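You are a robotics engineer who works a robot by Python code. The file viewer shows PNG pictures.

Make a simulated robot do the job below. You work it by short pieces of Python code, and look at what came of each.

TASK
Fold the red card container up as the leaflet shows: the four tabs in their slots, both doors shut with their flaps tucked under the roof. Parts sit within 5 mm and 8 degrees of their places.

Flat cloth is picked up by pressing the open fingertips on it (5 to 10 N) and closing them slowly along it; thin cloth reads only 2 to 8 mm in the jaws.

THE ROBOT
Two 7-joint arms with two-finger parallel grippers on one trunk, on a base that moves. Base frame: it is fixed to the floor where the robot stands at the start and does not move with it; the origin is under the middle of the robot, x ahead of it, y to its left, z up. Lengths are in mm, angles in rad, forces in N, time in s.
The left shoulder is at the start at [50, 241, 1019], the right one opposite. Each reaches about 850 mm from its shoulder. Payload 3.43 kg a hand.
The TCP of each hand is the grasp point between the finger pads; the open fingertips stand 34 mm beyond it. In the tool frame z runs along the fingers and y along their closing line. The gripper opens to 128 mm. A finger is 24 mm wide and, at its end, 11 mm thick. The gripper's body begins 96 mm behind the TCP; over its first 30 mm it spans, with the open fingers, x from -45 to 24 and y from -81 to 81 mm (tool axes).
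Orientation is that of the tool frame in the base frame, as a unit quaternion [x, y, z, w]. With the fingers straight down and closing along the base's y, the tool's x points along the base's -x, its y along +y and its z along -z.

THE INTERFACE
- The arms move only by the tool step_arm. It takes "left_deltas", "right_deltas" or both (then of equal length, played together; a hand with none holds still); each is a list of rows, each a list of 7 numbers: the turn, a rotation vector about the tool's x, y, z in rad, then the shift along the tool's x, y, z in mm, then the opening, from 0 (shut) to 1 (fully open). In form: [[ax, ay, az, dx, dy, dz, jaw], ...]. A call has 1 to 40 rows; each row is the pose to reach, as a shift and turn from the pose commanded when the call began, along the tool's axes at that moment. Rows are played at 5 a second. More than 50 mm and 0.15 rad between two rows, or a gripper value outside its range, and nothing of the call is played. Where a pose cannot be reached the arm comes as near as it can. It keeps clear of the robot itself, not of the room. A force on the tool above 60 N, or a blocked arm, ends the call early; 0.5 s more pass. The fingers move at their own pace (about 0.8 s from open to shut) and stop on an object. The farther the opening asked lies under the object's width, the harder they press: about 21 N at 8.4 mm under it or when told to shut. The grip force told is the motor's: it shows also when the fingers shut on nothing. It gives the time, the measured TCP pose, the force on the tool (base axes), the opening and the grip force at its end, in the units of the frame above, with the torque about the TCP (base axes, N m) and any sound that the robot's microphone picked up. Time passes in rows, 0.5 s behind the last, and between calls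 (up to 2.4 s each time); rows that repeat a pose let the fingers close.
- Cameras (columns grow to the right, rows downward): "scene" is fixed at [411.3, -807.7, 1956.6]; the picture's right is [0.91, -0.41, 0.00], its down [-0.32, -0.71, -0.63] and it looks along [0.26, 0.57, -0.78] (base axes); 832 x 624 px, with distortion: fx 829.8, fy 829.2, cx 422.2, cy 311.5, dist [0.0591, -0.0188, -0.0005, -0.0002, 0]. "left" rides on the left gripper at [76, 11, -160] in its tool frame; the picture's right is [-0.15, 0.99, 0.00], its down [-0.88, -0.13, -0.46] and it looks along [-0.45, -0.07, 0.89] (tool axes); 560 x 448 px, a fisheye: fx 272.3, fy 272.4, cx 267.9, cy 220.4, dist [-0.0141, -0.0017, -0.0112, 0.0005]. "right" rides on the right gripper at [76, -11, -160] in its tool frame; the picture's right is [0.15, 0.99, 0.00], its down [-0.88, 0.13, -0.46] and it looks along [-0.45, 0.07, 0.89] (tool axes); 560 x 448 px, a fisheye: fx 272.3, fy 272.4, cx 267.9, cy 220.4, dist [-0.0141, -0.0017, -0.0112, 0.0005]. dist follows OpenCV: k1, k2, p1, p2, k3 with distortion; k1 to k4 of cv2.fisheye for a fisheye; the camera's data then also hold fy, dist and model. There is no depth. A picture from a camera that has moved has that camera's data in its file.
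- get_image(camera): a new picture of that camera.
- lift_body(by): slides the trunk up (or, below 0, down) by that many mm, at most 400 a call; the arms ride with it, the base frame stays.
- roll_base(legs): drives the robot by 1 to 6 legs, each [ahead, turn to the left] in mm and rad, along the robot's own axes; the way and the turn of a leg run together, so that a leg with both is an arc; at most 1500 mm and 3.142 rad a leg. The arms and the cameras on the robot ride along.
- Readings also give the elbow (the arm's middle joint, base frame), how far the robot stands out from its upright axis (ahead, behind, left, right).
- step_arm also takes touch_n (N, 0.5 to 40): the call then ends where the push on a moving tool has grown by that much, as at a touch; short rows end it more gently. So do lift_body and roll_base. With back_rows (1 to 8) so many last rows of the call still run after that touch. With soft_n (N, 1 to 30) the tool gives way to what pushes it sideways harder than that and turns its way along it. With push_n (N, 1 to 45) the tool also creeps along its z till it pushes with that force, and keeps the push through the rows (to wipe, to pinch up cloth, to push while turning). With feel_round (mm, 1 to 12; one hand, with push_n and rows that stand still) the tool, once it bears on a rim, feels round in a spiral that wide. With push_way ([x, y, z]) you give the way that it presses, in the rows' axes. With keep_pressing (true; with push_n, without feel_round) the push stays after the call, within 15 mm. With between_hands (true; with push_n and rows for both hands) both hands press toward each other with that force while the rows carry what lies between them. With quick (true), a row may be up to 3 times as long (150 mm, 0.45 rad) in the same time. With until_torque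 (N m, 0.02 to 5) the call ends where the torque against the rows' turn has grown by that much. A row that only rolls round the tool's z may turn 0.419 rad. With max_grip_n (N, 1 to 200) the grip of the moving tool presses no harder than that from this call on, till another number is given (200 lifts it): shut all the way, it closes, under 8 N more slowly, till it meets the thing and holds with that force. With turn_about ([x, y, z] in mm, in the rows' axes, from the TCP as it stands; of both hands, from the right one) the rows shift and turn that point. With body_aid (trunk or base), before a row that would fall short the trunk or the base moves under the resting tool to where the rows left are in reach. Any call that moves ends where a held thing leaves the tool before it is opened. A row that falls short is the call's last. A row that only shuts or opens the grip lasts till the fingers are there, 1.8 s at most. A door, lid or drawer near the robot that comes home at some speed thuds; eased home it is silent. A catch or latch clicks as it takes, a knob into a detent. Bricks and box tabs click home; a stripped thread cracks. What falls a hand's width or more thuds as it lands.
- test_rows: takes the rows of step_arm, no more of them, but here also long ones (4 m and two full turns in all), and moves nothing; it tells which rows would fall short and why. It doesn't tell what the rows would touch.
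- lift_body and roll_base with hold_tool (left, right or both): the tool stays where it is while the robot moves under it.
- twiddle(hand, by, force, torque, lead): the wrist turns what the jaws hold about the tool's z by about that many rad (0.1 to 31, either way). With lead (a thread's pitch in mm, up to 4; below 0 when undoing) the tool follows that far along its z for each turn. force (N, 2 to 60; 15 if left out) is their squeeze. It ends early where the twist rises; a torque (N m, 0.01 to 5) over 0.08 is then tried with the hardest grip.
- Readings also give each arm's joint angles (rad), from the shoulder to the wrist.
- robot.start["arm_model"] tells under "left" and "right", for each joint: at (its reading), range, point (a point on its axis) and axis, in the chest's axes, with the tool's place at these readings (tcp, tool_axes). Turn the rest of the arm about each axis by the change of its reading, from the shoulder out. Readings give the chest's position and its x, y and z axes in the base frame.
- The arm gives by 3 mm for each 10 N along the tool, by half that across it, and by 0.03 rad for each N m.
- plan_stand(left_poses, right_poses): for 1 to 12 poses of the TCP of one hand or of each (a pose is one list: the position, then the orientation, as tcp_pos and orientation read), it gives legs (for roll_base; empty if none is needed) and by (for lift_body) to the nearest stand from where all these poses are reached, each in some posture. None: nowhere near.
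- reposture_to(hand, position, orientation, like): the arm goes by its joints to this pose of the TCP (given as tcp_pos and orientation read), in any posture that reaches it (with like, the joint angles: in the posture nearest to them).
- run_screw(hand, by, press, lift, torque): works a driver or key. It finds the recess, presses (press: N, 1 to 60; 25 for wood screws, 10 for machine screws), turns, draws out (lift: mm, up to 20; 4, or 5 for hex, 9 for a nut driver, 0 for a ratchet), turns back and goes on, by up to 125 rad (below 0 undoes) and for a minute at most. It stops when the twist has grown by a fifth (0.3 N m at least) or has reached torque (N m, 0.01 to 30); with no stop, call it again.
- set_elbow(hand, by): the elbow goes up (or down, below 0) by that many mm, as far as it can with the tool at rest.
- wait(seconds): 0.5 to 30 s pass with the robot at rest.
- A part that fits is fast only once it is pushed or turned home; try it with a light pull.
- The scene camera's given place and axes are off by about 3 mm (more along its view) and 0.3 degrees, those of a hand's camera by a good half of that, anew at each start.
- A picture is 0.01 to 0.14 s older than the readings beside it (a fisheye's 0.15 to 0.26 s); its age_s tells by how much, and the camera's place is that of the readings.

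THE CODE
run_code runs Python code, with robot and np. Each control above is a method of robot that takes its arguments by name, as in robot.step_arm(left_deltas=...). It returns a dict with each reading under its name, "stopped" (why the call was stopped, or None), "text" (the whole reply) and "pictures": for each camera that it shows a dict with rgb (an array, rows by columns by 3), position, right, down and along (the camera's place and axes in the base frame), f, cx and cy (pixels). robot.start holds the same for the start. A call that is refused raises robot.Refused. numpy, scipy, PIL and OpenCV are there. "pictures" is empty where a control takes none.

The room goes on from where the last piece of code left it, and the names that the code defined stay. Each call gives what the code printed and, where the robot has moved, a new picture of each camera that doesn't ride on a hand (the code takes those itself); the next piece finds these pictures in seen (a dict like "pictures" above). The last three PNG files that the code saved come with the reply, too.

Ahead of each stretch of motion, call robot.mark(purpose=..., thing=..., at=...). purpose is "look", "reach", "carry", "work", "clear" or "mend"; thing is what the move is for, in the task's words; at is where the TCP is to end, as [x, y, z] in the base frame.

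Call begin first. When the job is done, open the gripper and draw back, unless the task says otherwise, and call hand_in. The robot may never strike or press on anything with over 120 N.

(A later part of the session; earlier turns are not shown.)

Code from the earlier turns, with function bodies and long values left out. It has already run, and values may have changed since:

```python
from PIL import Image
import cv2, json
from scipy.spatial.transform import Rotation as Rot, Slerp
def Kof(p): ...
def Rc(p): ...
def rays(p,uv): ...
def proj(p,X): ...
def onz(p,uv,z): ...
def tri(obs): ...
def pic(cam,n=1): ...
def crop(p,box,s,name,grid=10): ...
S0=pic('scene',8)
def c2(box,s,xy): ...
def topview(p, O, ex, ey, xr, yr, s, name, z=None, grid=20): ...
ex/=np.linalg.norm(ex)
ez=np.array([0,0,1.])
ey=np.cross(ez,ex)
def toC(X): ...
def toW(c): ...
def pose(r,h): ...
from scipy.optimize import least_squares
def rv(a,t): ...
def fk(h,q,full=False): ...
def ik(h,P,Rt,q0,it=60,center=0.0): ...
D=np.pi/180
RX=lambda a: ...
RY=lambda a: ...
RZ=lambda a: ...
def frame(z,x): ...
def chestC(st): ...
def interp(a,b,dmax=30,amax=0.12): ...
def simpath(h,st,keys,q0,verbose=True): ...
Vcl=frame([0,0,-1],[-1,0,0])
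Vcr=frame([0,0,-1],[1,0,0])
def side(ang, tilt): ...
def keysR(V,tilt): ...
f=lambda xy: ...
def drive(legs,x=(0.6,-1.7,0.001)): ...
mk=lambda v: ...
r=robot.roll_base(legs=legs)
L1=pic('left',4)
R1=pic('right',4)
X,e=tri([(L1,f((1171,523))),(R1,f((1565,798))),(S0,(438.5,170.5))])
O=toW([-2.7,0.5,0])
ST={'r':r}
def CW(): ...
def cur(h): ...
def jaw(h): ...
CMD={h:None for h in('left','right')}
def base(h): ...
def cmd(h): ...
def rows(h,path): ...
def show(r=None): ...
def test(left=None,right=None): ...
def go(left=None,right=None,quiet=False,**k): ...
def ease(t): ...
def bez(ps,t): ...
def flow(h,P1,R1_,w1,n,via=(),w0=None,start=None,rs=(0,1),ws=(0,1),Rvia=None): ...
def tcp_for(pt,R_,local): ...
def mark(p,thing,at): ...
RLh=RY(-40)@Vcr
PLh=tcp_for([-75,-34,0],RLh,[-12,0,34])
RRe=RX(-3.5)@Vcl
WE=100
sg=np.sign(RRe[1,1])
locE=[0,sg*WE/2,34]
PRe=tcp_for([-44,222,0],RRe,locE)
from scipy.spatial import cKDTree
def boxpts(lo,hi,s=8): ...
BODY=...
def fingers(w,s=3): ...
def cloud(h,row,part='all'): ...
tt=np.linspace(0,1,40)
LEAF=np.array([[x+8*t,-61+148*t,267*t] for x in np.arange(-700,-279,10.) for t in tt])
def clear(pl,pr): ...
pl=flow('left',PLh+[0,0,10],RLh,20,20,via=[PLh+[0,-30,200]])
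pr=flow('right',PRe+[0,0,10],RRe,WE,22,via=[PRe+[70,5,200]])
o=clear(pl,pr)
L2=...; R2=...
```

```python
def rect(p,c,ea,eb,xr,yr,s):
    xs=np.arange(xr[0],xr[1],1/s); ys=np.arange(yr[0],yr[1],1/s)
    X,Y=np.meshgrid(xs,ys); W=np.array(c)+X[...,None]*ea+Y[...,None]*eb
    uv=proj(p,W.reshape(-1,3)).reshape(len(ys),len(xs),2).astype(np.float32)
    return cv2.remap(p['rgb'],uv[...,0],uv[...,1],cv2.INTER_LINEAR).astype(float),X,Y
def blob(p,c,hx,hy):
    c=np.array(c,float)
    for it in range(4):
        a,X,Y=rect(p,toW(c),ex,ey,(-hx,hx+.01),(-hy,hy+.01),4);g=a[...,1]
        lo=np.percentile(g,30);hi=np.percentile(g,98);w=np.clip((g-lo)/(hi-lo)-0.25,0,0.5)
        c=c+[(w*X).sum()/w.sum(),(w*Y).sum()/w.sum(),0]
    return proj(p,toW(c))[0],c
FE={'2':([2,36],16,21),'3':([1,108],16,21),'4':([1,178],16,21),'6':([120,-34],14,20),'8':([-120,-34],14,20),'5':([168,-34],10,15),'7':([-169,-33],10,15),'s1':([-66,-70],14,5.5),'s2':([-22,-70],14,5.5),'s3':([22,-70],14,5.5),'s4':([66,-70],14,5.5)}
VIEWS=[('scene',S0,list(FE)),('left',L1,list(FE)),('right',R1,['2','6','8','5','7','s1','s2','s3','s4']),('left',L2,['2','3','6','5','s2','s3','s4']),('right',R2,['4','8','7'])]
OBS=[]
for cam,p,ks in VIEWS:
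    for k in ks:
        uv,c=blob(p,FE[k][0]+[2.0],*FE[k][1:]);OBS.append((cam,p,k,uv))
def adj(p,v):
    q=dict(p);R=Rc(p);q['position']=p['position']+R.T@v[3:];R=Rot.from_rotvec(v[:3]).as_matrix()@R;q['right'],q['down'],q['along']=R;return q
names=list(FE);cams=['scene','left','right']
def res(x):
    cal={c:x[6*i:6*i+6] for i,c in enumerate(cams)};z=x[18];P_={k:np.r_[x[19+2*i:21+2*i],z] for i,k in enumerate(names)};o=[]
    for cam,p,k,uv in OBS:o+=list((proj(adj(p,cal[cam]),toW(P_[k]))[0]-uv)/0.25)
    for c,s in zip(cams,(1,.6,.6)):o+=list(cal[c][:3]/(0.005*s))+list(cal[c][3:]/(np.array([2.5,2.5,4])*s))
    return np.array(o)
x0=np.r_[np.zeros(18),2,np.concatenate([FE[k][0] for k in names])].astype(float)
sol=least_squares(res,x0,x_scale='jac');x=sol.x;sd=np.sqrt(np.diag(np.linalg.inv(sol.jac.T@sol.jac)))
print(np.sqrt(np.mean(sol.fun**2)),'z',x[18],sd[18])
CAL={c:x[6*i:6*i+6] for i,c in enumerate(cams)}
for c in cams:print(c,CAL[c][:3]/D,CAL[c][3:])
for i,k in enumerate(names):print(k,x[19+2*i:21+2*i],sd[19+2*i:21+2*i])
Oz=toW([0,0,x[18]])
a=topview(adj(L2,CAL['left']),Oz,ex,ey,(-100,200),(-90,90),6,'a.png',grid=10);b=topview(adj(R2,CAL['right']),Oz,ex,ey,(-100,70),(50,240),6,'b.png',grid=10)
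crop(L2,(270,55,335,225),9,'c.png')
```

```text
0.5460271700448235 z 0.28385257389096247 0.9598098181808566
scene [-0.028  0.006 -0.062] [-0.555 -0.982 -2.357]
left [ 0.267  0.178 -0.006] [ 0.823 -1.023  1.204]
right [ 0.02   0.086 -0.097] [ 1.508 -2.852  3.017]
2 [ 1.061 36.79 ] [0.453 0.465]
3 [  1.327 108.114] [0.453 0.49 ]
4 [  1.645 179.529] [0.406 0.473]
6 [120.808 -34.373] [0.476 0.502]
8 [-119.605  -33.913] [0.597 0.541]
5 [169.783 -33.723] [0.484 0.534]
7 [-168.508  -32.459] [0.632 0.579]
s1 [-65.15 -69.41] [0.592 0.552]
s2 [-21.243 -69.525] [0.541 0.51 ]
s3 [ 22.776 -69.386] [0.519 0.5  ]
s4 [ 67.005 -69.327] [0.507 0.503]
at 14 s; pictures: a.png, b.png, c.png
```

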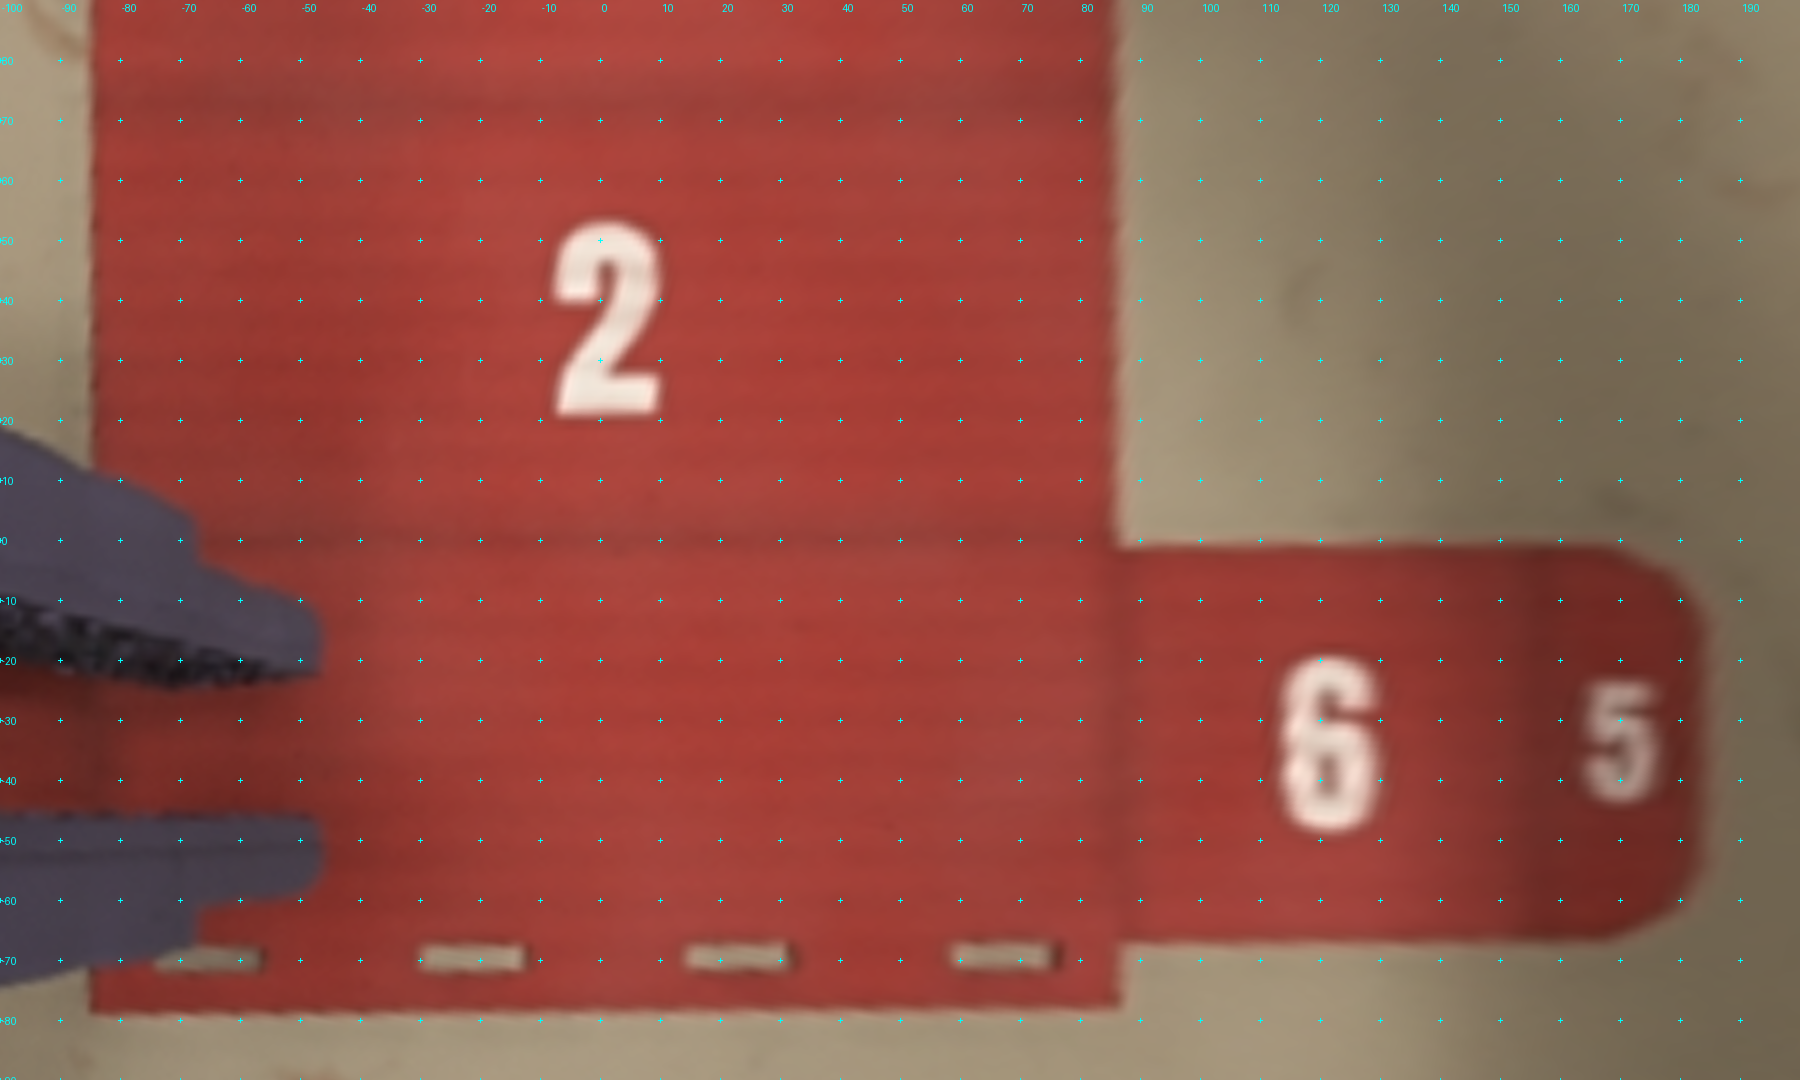

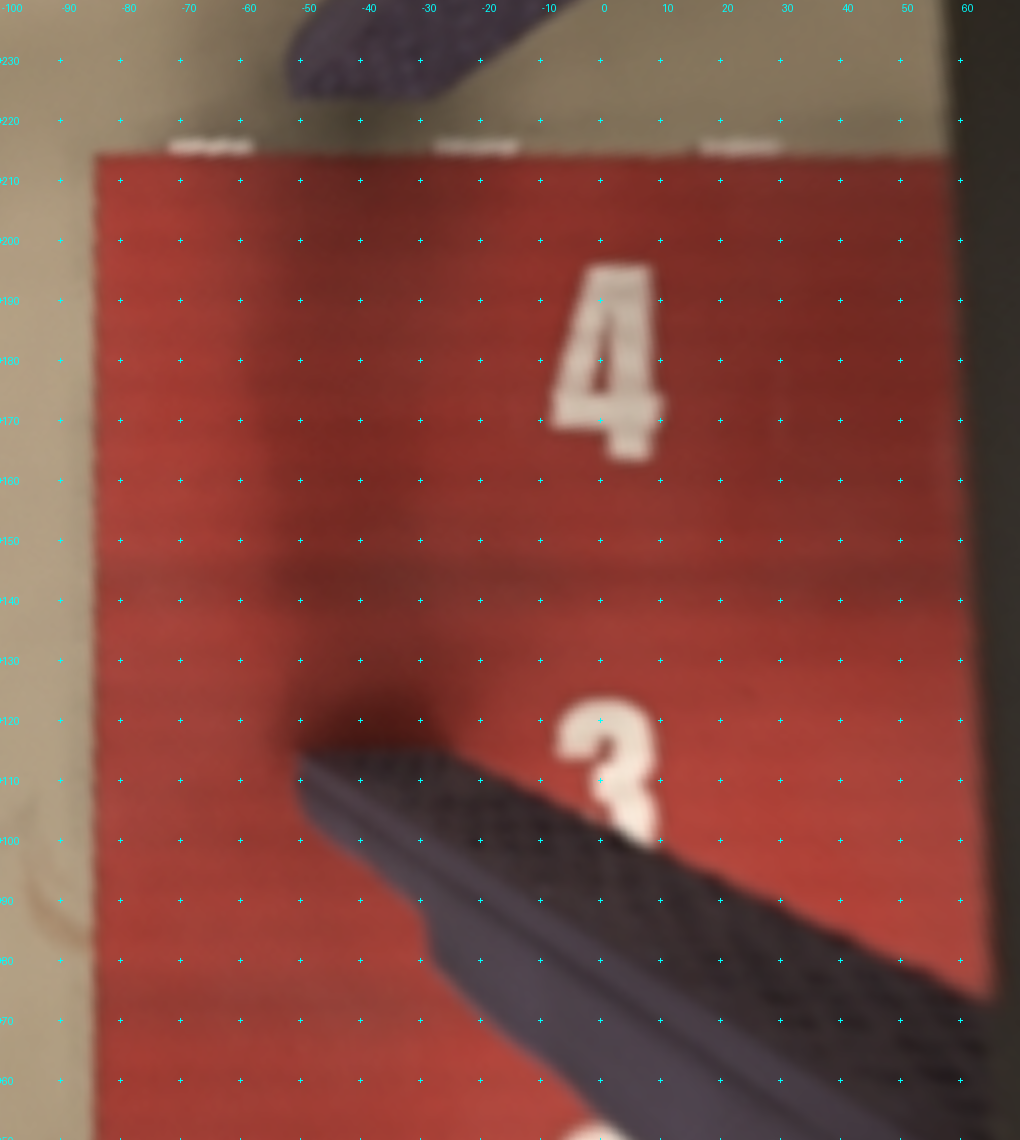

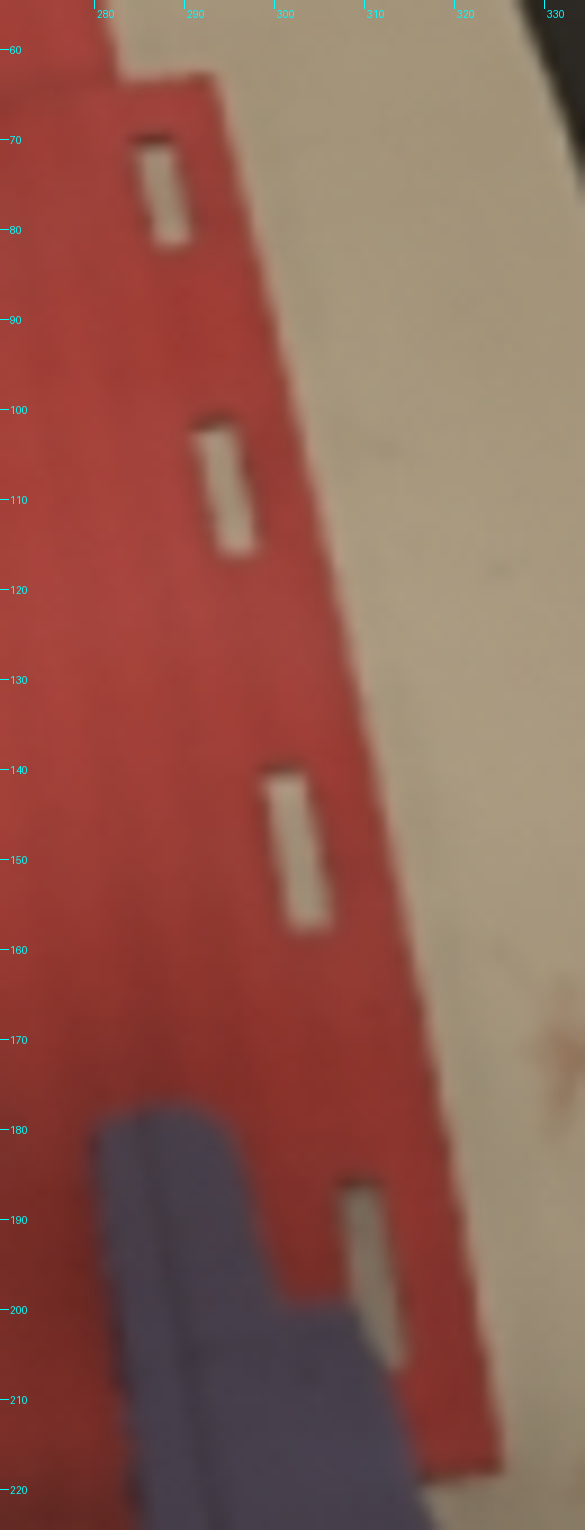

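```python
def way(h,v): return [float(a) for a in cmd(h)[1].T@np.array(v,float)]
def line(h,d,n,w,R_=None):
    p,R0_=cmd(h);return [(p+np.array(d,float)*i/n,R0_ if R_ is None else R_,w) for i in range(1,n+1)]
mark('work','hold the floor of the red card container down',PLh)
go(left=line('left',[0,0,0],8,20),push_n=15,push_way=way('left',[0,0,-1]),keep_pressing=True)
p,R_=cur('left');print('left corner',p+R_@[-12,0,34])
mark('reach','far edge of wall 4',PRe+[0,-3,-2.5])
p,R_=cmd('right')
pr=[(p+[0,-1,-3],R_,WE),(p+[0,-1.5,-6],R_,WE),(p+[0,-1.5,-8],R_,WE)]+[(p+[0,-1.5,-8-0.6*i],R_,WE) for i in range(1,14)]
go(right=pr,touch_n=2)
p,R_=cur('right');print('right pad edge',p+R_@[0,jaw('right')/2,34])
```

```text
t 15.7 stopped: None
 left  [-85.5 -35.1  35.9] z [ 0.648  0.004 -0.761] x [ 0.761 -0.001  0.648] F [-2.8 -2.6 12.7] T [-0.1  -0.05 -0.03] w 19.2 g 0.0
       q [ 2.11  0.53 -2.48  2.17 -0.89  0.15 -0.67] elb [-457.  -85.  418.]
 right [-43.1 171.7  47.4] z [ 0.    -0.061 -0.998] x [-1.  0. -0.] F [0.9 0.  0.2] T [-0.02 -0.    0.05] w 101.0 g 0.1
       q [ 1.75 -0.13 -2.12  0.68  2.17 -1.42  2.2 ] elb [120. -61. 329.]
  > left_mean force: [-2.15, 1.97, 10.99]
  > left_still pressing with: 15
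  > right_mean force: [-0.07, 0.09, -0.03]
  > left joints allow a turn about the tool's z of: [2.793, -4.189]
left corner [-72.581 -34.952   2.235]
t 17.9 stopped: stopped in row 9 (right hand): the force on the tool changed by as much as was asked; the commanded pose now lies on the row's line, as far along as the tool got
 left  [-85.4 -35.1  35.9] z [ 0.649  0.004 -0.761] x [ 0.761 -0.003  0.649] F [-2.8 -1.9 15.2] T [-0.1  -0.09 -0.03] w 19.2 g 0.4
       q [ 2.11  0.53 -2.48  2.17 -0.89  0.15 -0.67] elb [-455.  -85.  414.]
 right [-45.3 170.6  36.6] z [-0.002 -0.058 -0.998] x [-1.    -0.002  0.002] F [-0.6  0.2  0.7] T [0.08 0.03 0.01] w 101.0 g 0.1
       q [ 1.73 -0.13 -2.12  0.69  2.16 -1.4   2.21] elb [121. -63. 328.]
  > left_still pressing with: 15
  > right joints allow a turn about the tool's z of: [0.873, -5.236]
  > stopped in row 9 (right hand): the force on the tool changed by as much as was asked; the commanded pose now lies on the row's line, as far along as the tool got
right pad edge [-45.487 219.053  -0.253]
at 18 s; pictures: scene
```

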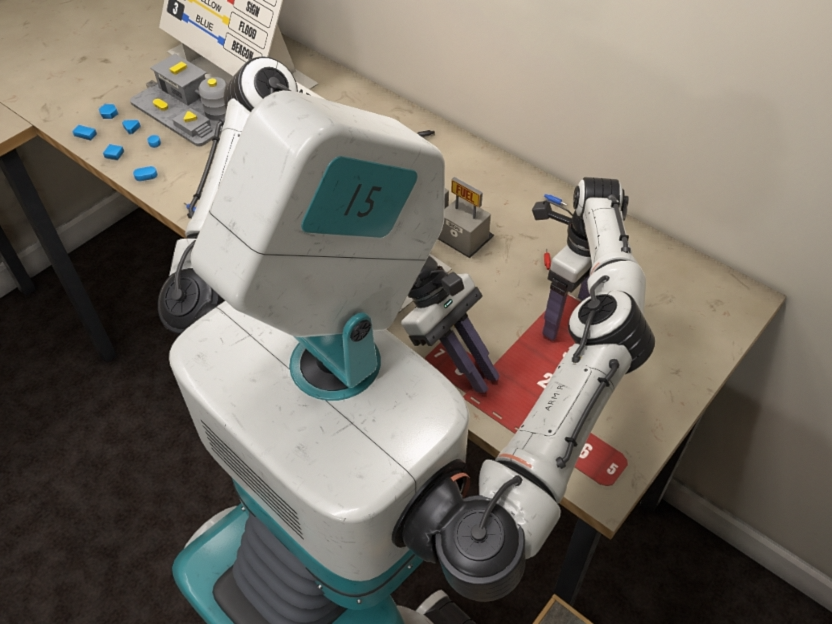

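```python
p,R_=cmd('right')
pr=[(p+[0.7,-1.2,0],R_,WE),(p+[1.3,-2.4,0],R_,WE)]+[(p+[1.3,-2.4-0.6*i,0],R_,WE) for i in range(1,11)]
go(right=pr,touch_n=3)
p,R_=cur('right');print('right pad edge',p+R_@[0,jaw('right')/2,34])
def look(n=3,s=3,save=True):
    global L,Rr
    L=pic('left',n);Rr=pic('right',n)
    if save:
        Image.fromarray(np.hstack([L['rgb'],Rr['rgb']])).resize((2016,806),Image.BICUBIC).save('LR.png')
look()
crop(L,(0,170,130,270),9,'a.png')
```

```text
t 20.3 stopped: stopped in row 9 (right hand): the force on the tool changed by as much as was asked; the commanded pose now lies on the row's line, as far along as the tool got
 left  [-85.3 -35.1  35.9] z [ 0.649  0.004 -0.761] x [ 0.761 -0.003  0.649] F [-2.9 -1.5 15.3] T [-0.15 -0.08 -0.09] w 19.2 g 0.7
       q [ 2.11  0.53 -2.48  2.17 -0.89  0.15 -0.67] elb [-454.  -83.  415.]
 right [-42.6 165.   38.2] z [ 0.002 -0.06  -0.998] x [-1.     0.002 -0.002] F [1.9 0.4 1.7] T [ 0.09 -0.04 -0.09] w 101.0 g 0.1
       q [ 1.75 -0.1  -2.12  0.75  2.15 -1.39  2.24] elb [127. -61. 333.]
  > left_still pressing with: 15
  > right joints allow a turn about the tool's z of: [0.873, -5.236]
  > stopped in row 9 (right hand): the force on the tool changed by as much as was asked; the commanded pose now lies on the row's line, as far along as the tool got
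right pad edge [-42.402 213.4     1.234]
at 20 s; pictures: scene, a.png
```

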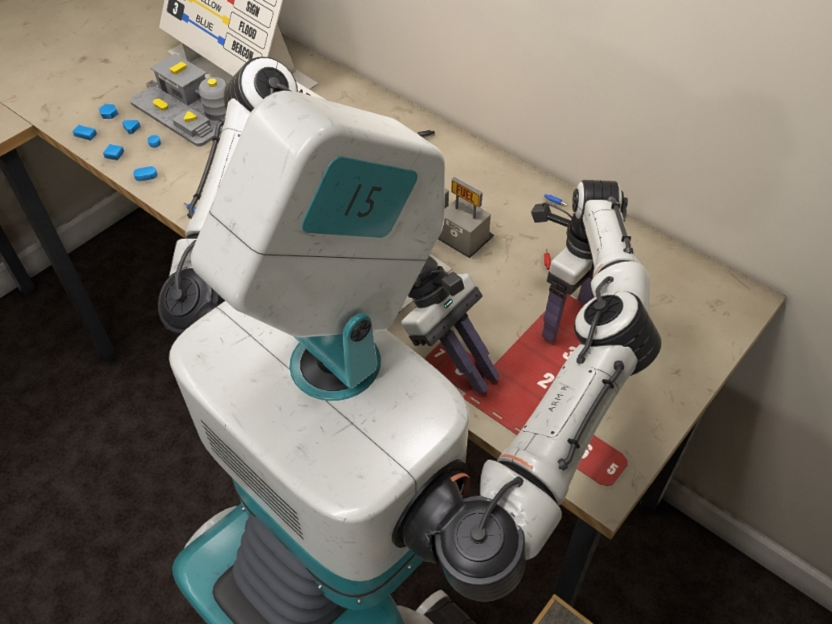

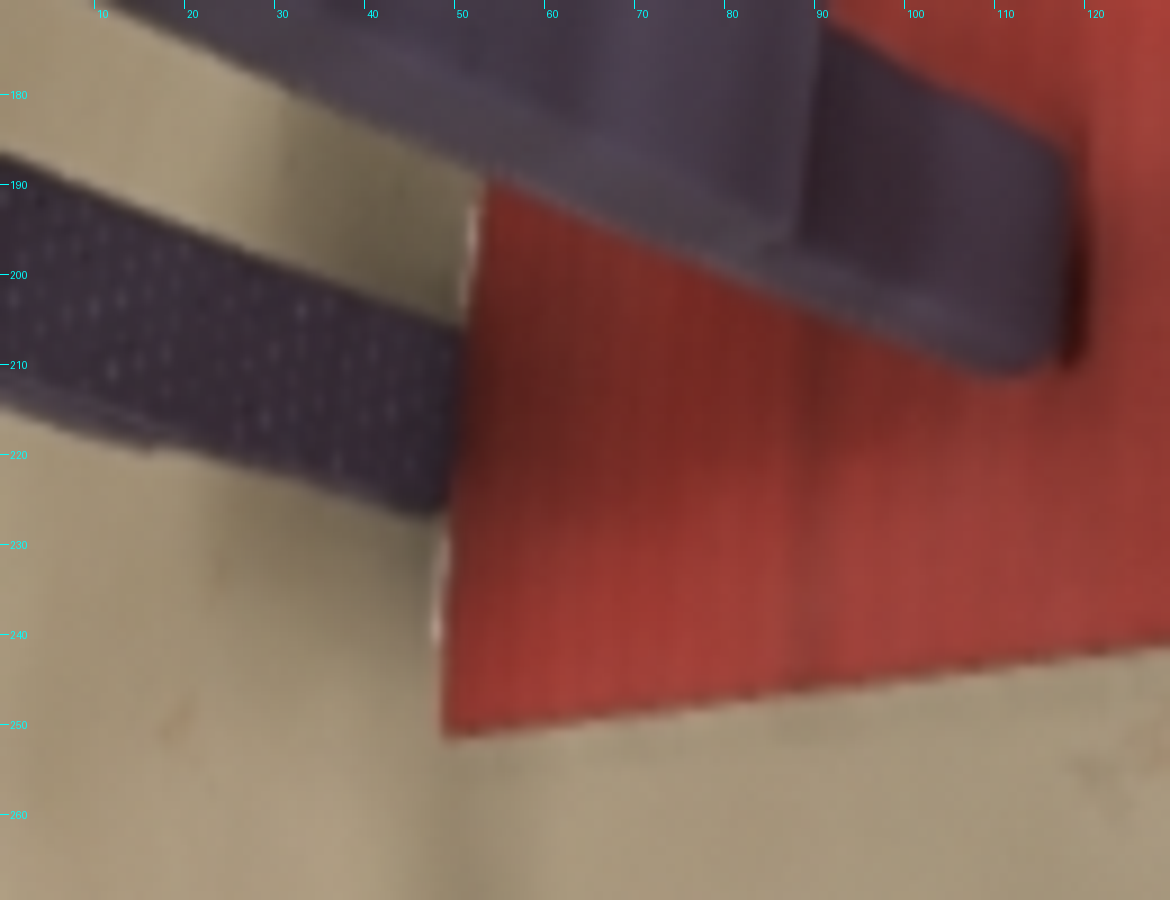

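```python
p,R_=cmd('right');PE0=p.copy();RE0=R_.copy()
hs=[0.1,0.5,1.5,3,5,8,11,15,19,24,29,34,40]
pr=[(p+[0,-(0.7 if i==0 else 1.2)-h*h/200,h],R_,WE) for i,h in enumerate(hs)]
mark('work','step 2: fold wall 2 up',pr[-1][0])
go(right=pr)
look();crop(L,(0,0,560,448),3,'L.png',20);crop(Rr,(0,0,560,448),3,'R.png',20)
```

```text
t 23.4 stopped: None
 left  [-85.2 -35.   35.9] z [ 0.649  0.004 -0.761] x [ 0.761 -0.003  0.649] F [-3.  -1.4 15. ] T [-0.09 -0.1  -0.04] w 19.2 g 0.5
       q [ 2.11  0.53 -2.48  2.17 -0.89  0.15 -0.67] elb [-454.  -83.  415.]
 right [-42.8 157.9  75.5] z [-0.001 -0.059 -0.998] x [-1.     0.002  0.001] F [-0.5  0.6  0.2] T [-0.03 -0.01  0.  ] w 101.0 g 0.0
       q [ 1.82 -0.07 -2.08  0.82  2.16 -1.44  2.27] elb [138. -64. 353.]
  > left_still pressing with: 15
  > right joints allow a turn about the tool's z of: [0.873, -5.236]
at 23 s; pictures: scene, L.png, R.png
```

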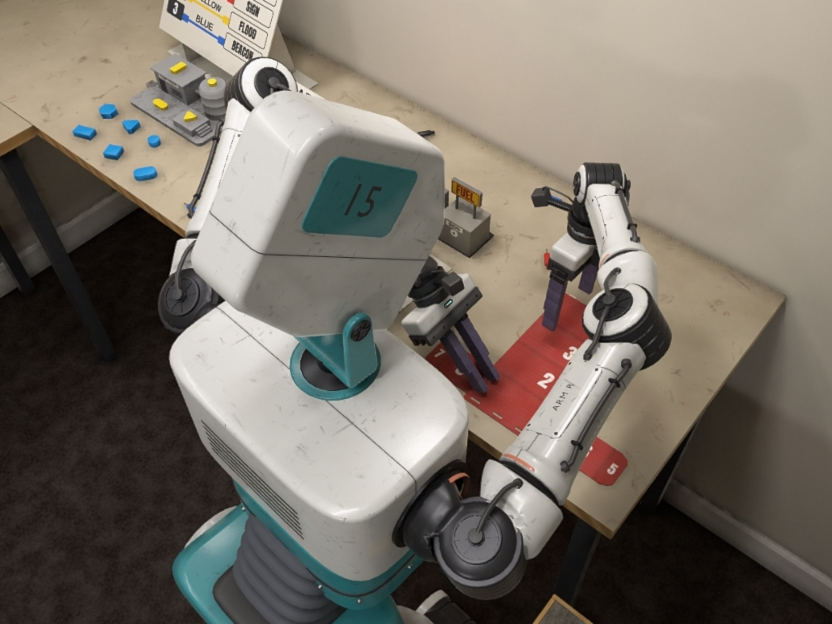

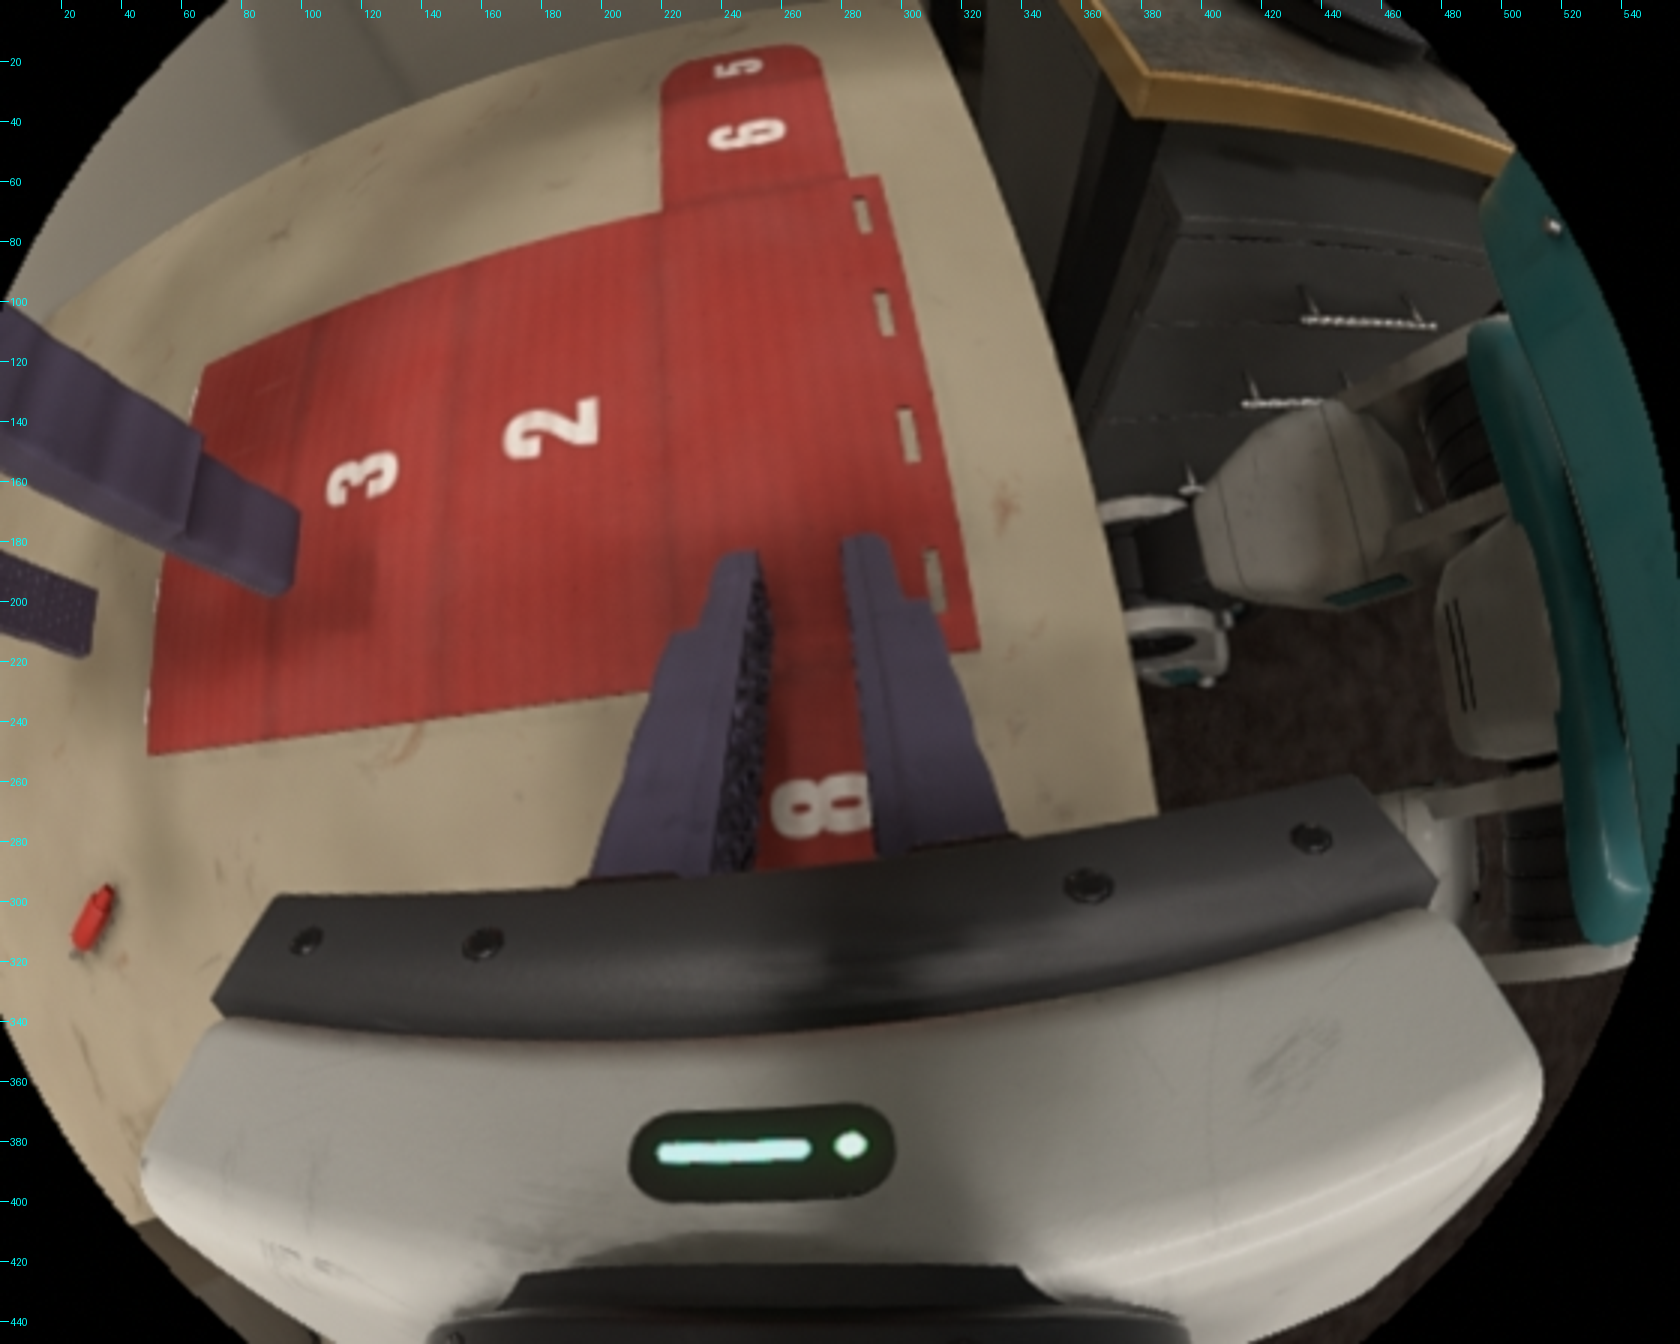

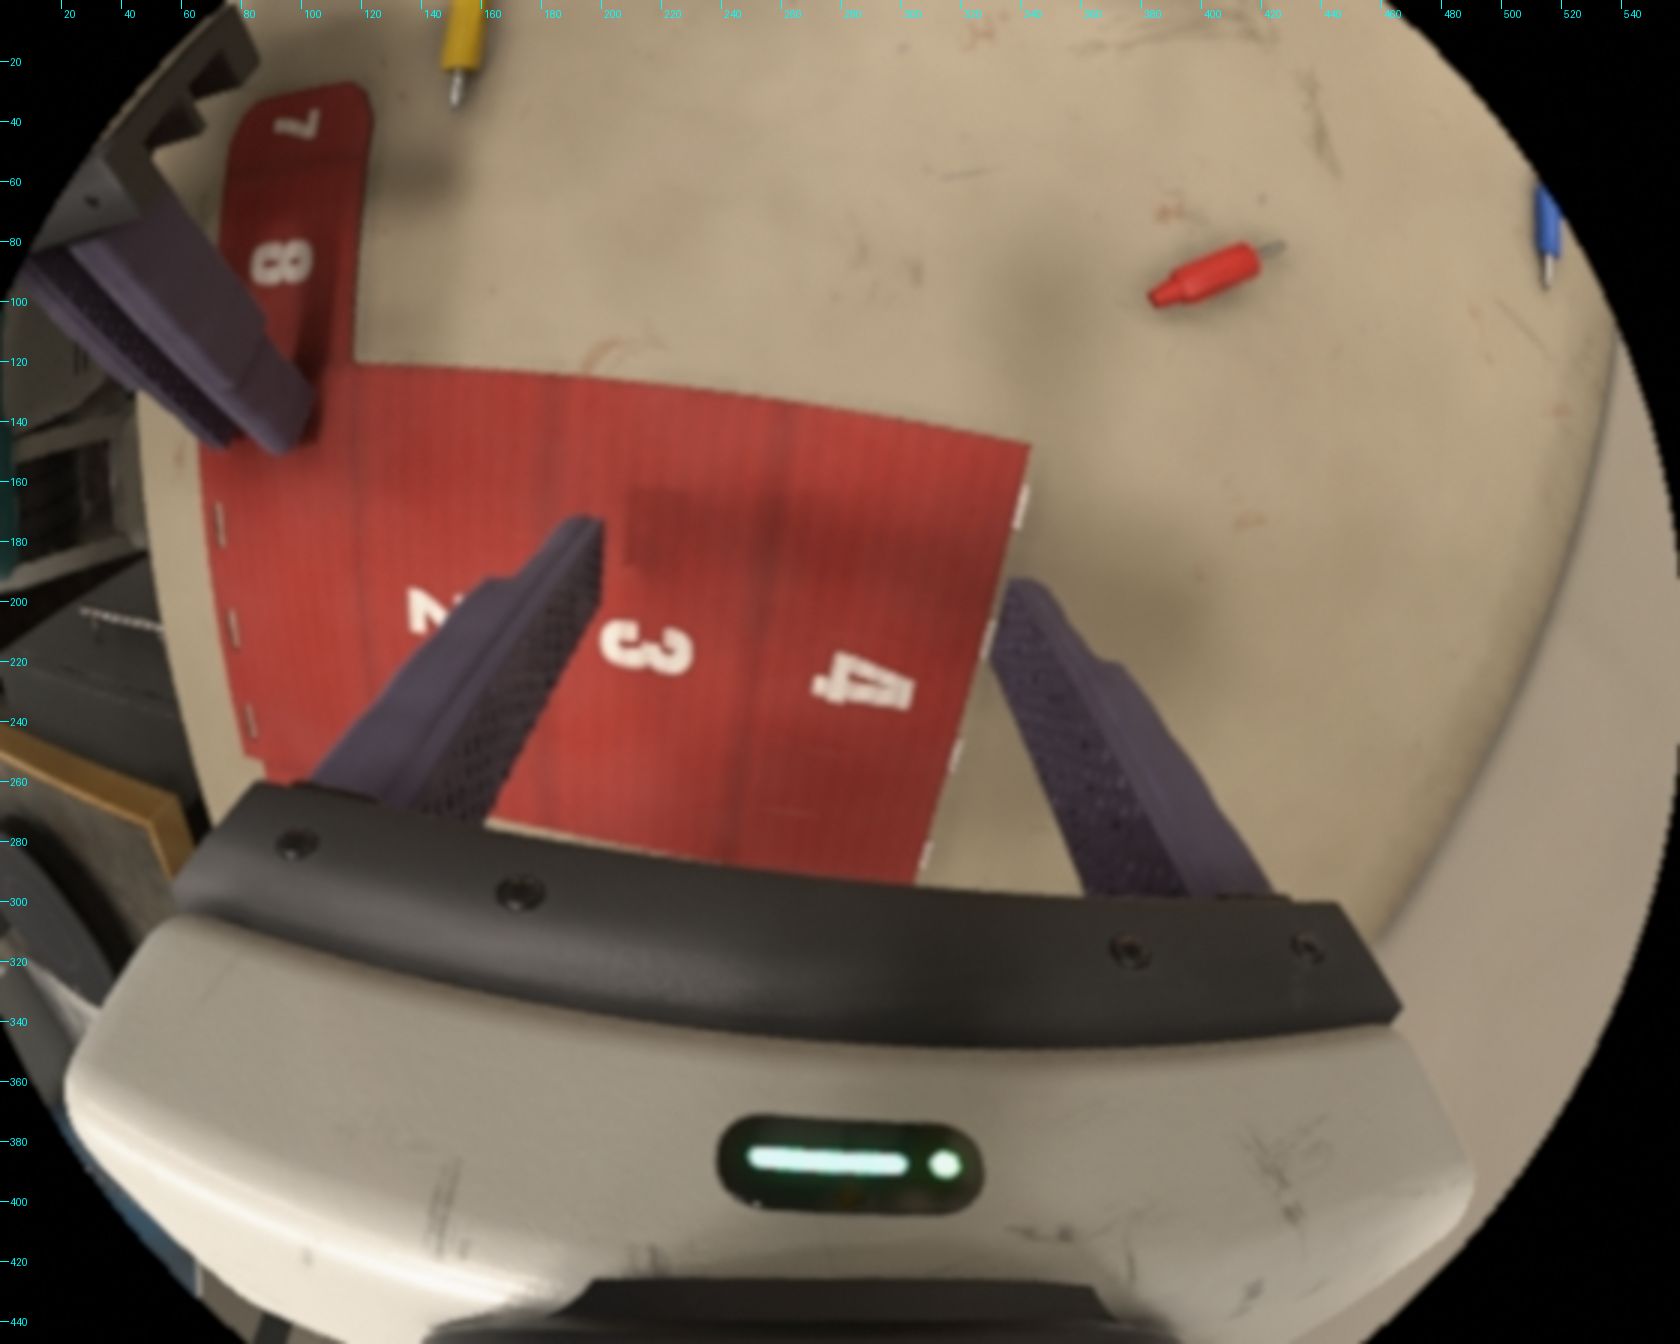

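```python
mark('mend','far edge of wall 4',PE0)
pr=flow('right',PE0+[0,1.5,0.2],RE0,WE,7,via=[PE0+[0,6,25]],w0=WE)
go(right=pr)
look(save=False);Ra=Rr
go(right=line('right',[0,0,0],6,WE),push_n=5,push_way=way('right',[0,-1,0]))
p,R_=cur('right');print('right pad edge',p+R_@[0,jaw('right')/2,34])
look(save=False)
Image.fromarray(np.hstack([crop(Ra,(295,150,375,250),10,None),crop(Rr,(295,150,375,250),10,None)])).save('a.png')
```

```text
t 25.2 stopped: None
 left  [-85.1 -35.   35.9] z [ 0.649  0.004 -0.761] x [ 0.761 -0.003  0.649] F [-3.5 -2.  15.5] T [-0.12 -0.12 -0.04] w 19.2 g 0.2
       q [ 2.11  0.53 -2.48  2.17 -0.89  0.15 -0.67] elb [-457.  -85.  416.]
 right [-44.3 167.2  38.1] z [ 0.001 -0.058 -0.998] x [-1.     0.    -0.001] F [0.4 0.1 1.3] T [ 0.1  -0.02 -0.02] w 100.9 g 0.0
       q [ 1.73 -0.11 -2.08  0.72  2.12 -1.4   2.23] elb [127. -61. 329.]
  > left_still pressing with: 15
  > right joints allow a turn about the tool's z of: [0.873, -5.236]
t 26.6 stopped: None
 left  [-85.1 -35.   35.9] z [ 0.649  0.004 -0.761] x [ 0.761 -0.003  0.649] F [-3.7 -1.7 16.4] T [-0.14 -0.09 -0.05] w 19.2 g 0.0
       q [ 2.11  0.53 -2.48  2.17 -0.89  0.15 -0.67] elb [-457.  -84.  415.]
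 right [-43.2 163.9  37.8] z [ 0.002 -0.053 -0.999] x [-1.     0.003 -0.002] F [ 1.5  5.2 -0.2] T [ 0.18 -0.01 -0.02] w 101.8 g 2.1
       q [ 1.74 -0.09 -2.08  0.77  2.11 -1.39  2.26] elb [130. -60. 329.]
  > left_mean force: [-3.33, 1.84, 15.6]
  > left_still pressing with: 15
  > right_mean force: [2.92, 1.23, 0.84]
  > right joints allow a turn about the tool's z of: [0.698, -5.236]
right pad edge [-43.003 212.939   1.16 ]
at 27 s; pictures: scene, a.png
```

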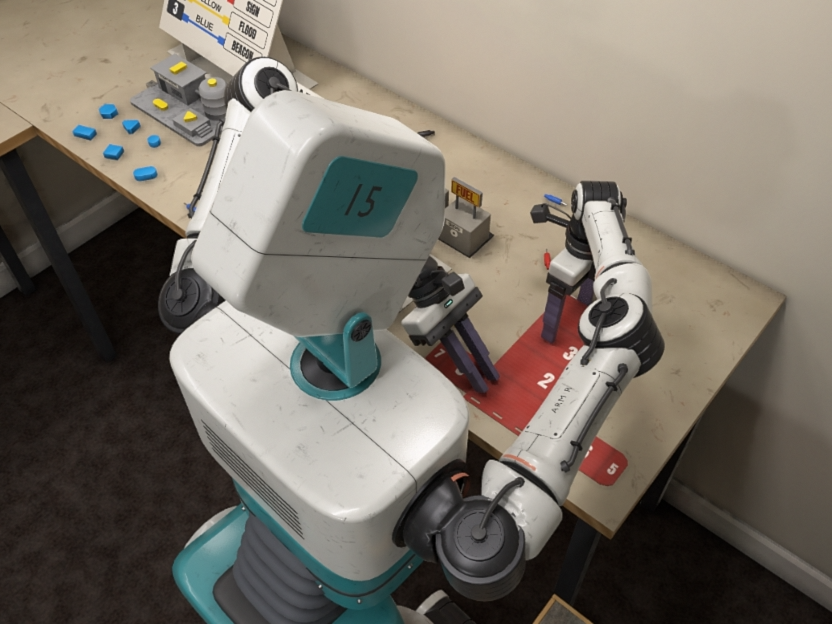

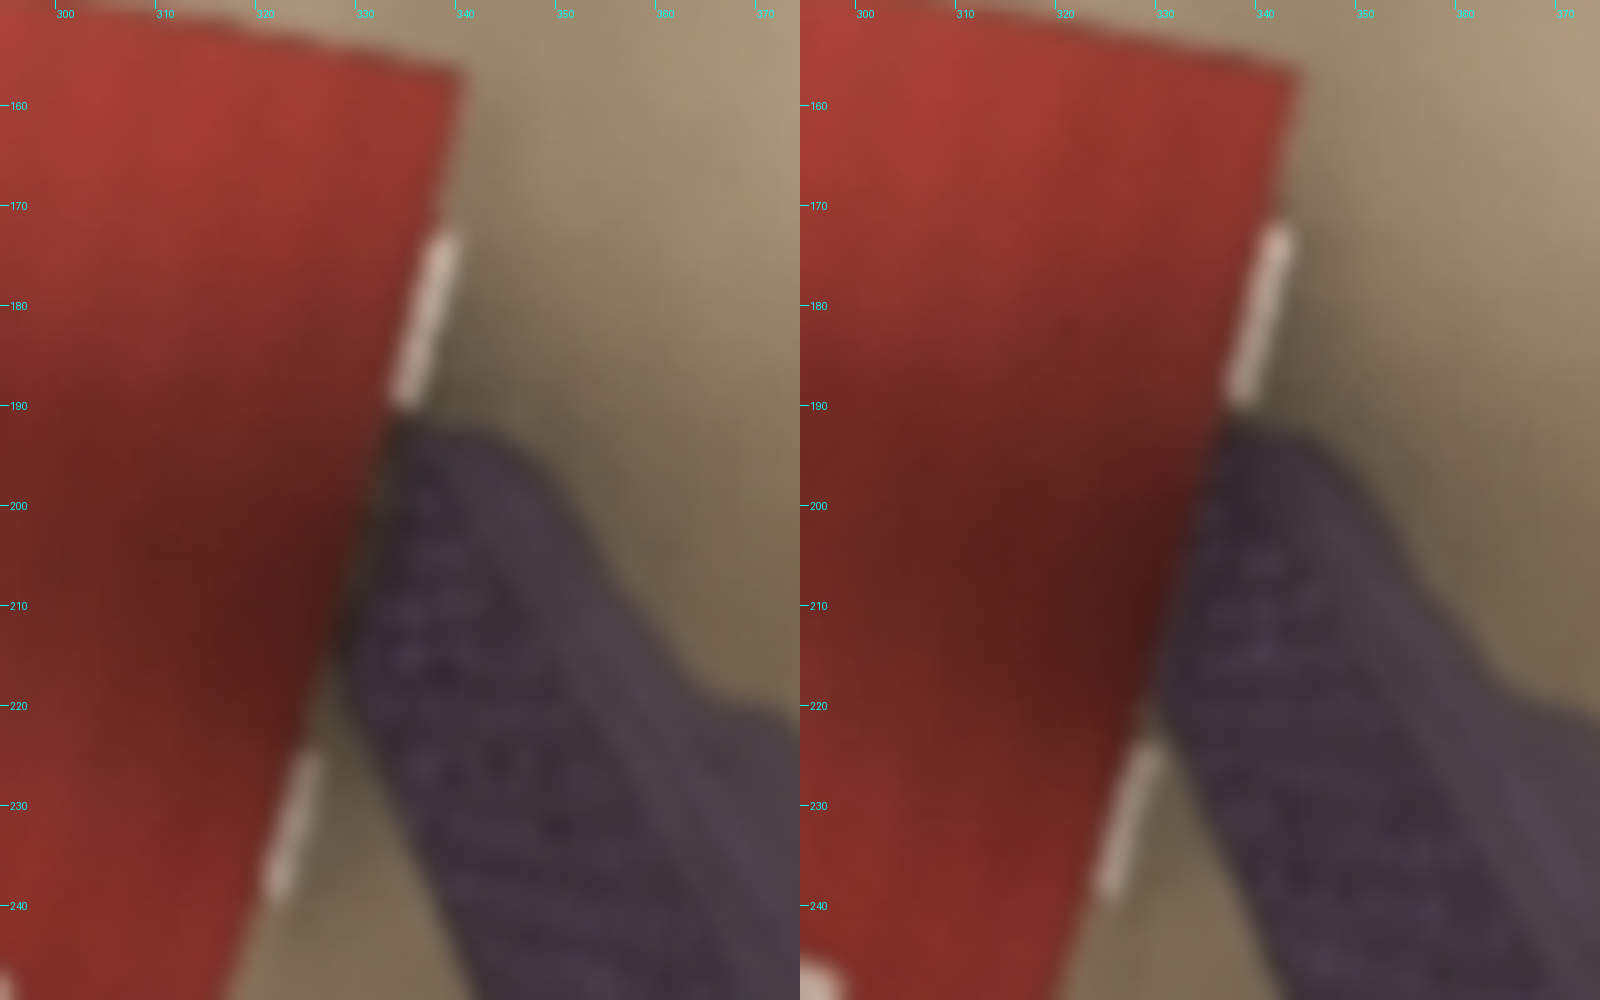

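```python
p,R_=cmd('right');PE0=p.copy();RE0=R_.copy()
hs=[0.5,1.5,3,5,8,11,15,19,24,30]
pr=[(p+[0,-0.3-min(h,5)*0.1-h*h/190,h],R_,WE) for i,h in enumerate(hs)]
mark('work','step 2: fold wall 2 up',pr[-1][0])
go(right=pr)
look();crop(L,(0,0,560,448),3,'L.png',20);crop(Rr,(0,0,560,448),3,'R.png',20)
```

```text
t 29.2 stopped: None
 left  [-85.  -35.   35.9] z [ 0.649  0.004 -0.761] x [ 0.761 -0.003  0.649] F [-2.2 -2.7 15.8] T [-0.11 -0.13 -0.03] w 19.2 g 0.4
       q [ 2.11  0.54 -2.48  2.17 -0.89  0.15 -0.67] elb [-456.  -85.  413.]
 right [-43.6 158.5  65. ] z [-0.002 -0.06  -0.998] x [-1.     0.002  0.002] F [ 0.3  0.1 -0.3] T [-0.02 -0.04  0.  ] w 101.0 g 0.0
       q [ 1.79 -0.07 -2.05  0.81  2.12 -1.43  2.27] elb [134. -64. 347.]
  > left_still pressing with: 15
  > right joints allow a turn about the tool's z of: [0.698, -5.236]
at 29 s; pictures: scene, L.png, R.png
```

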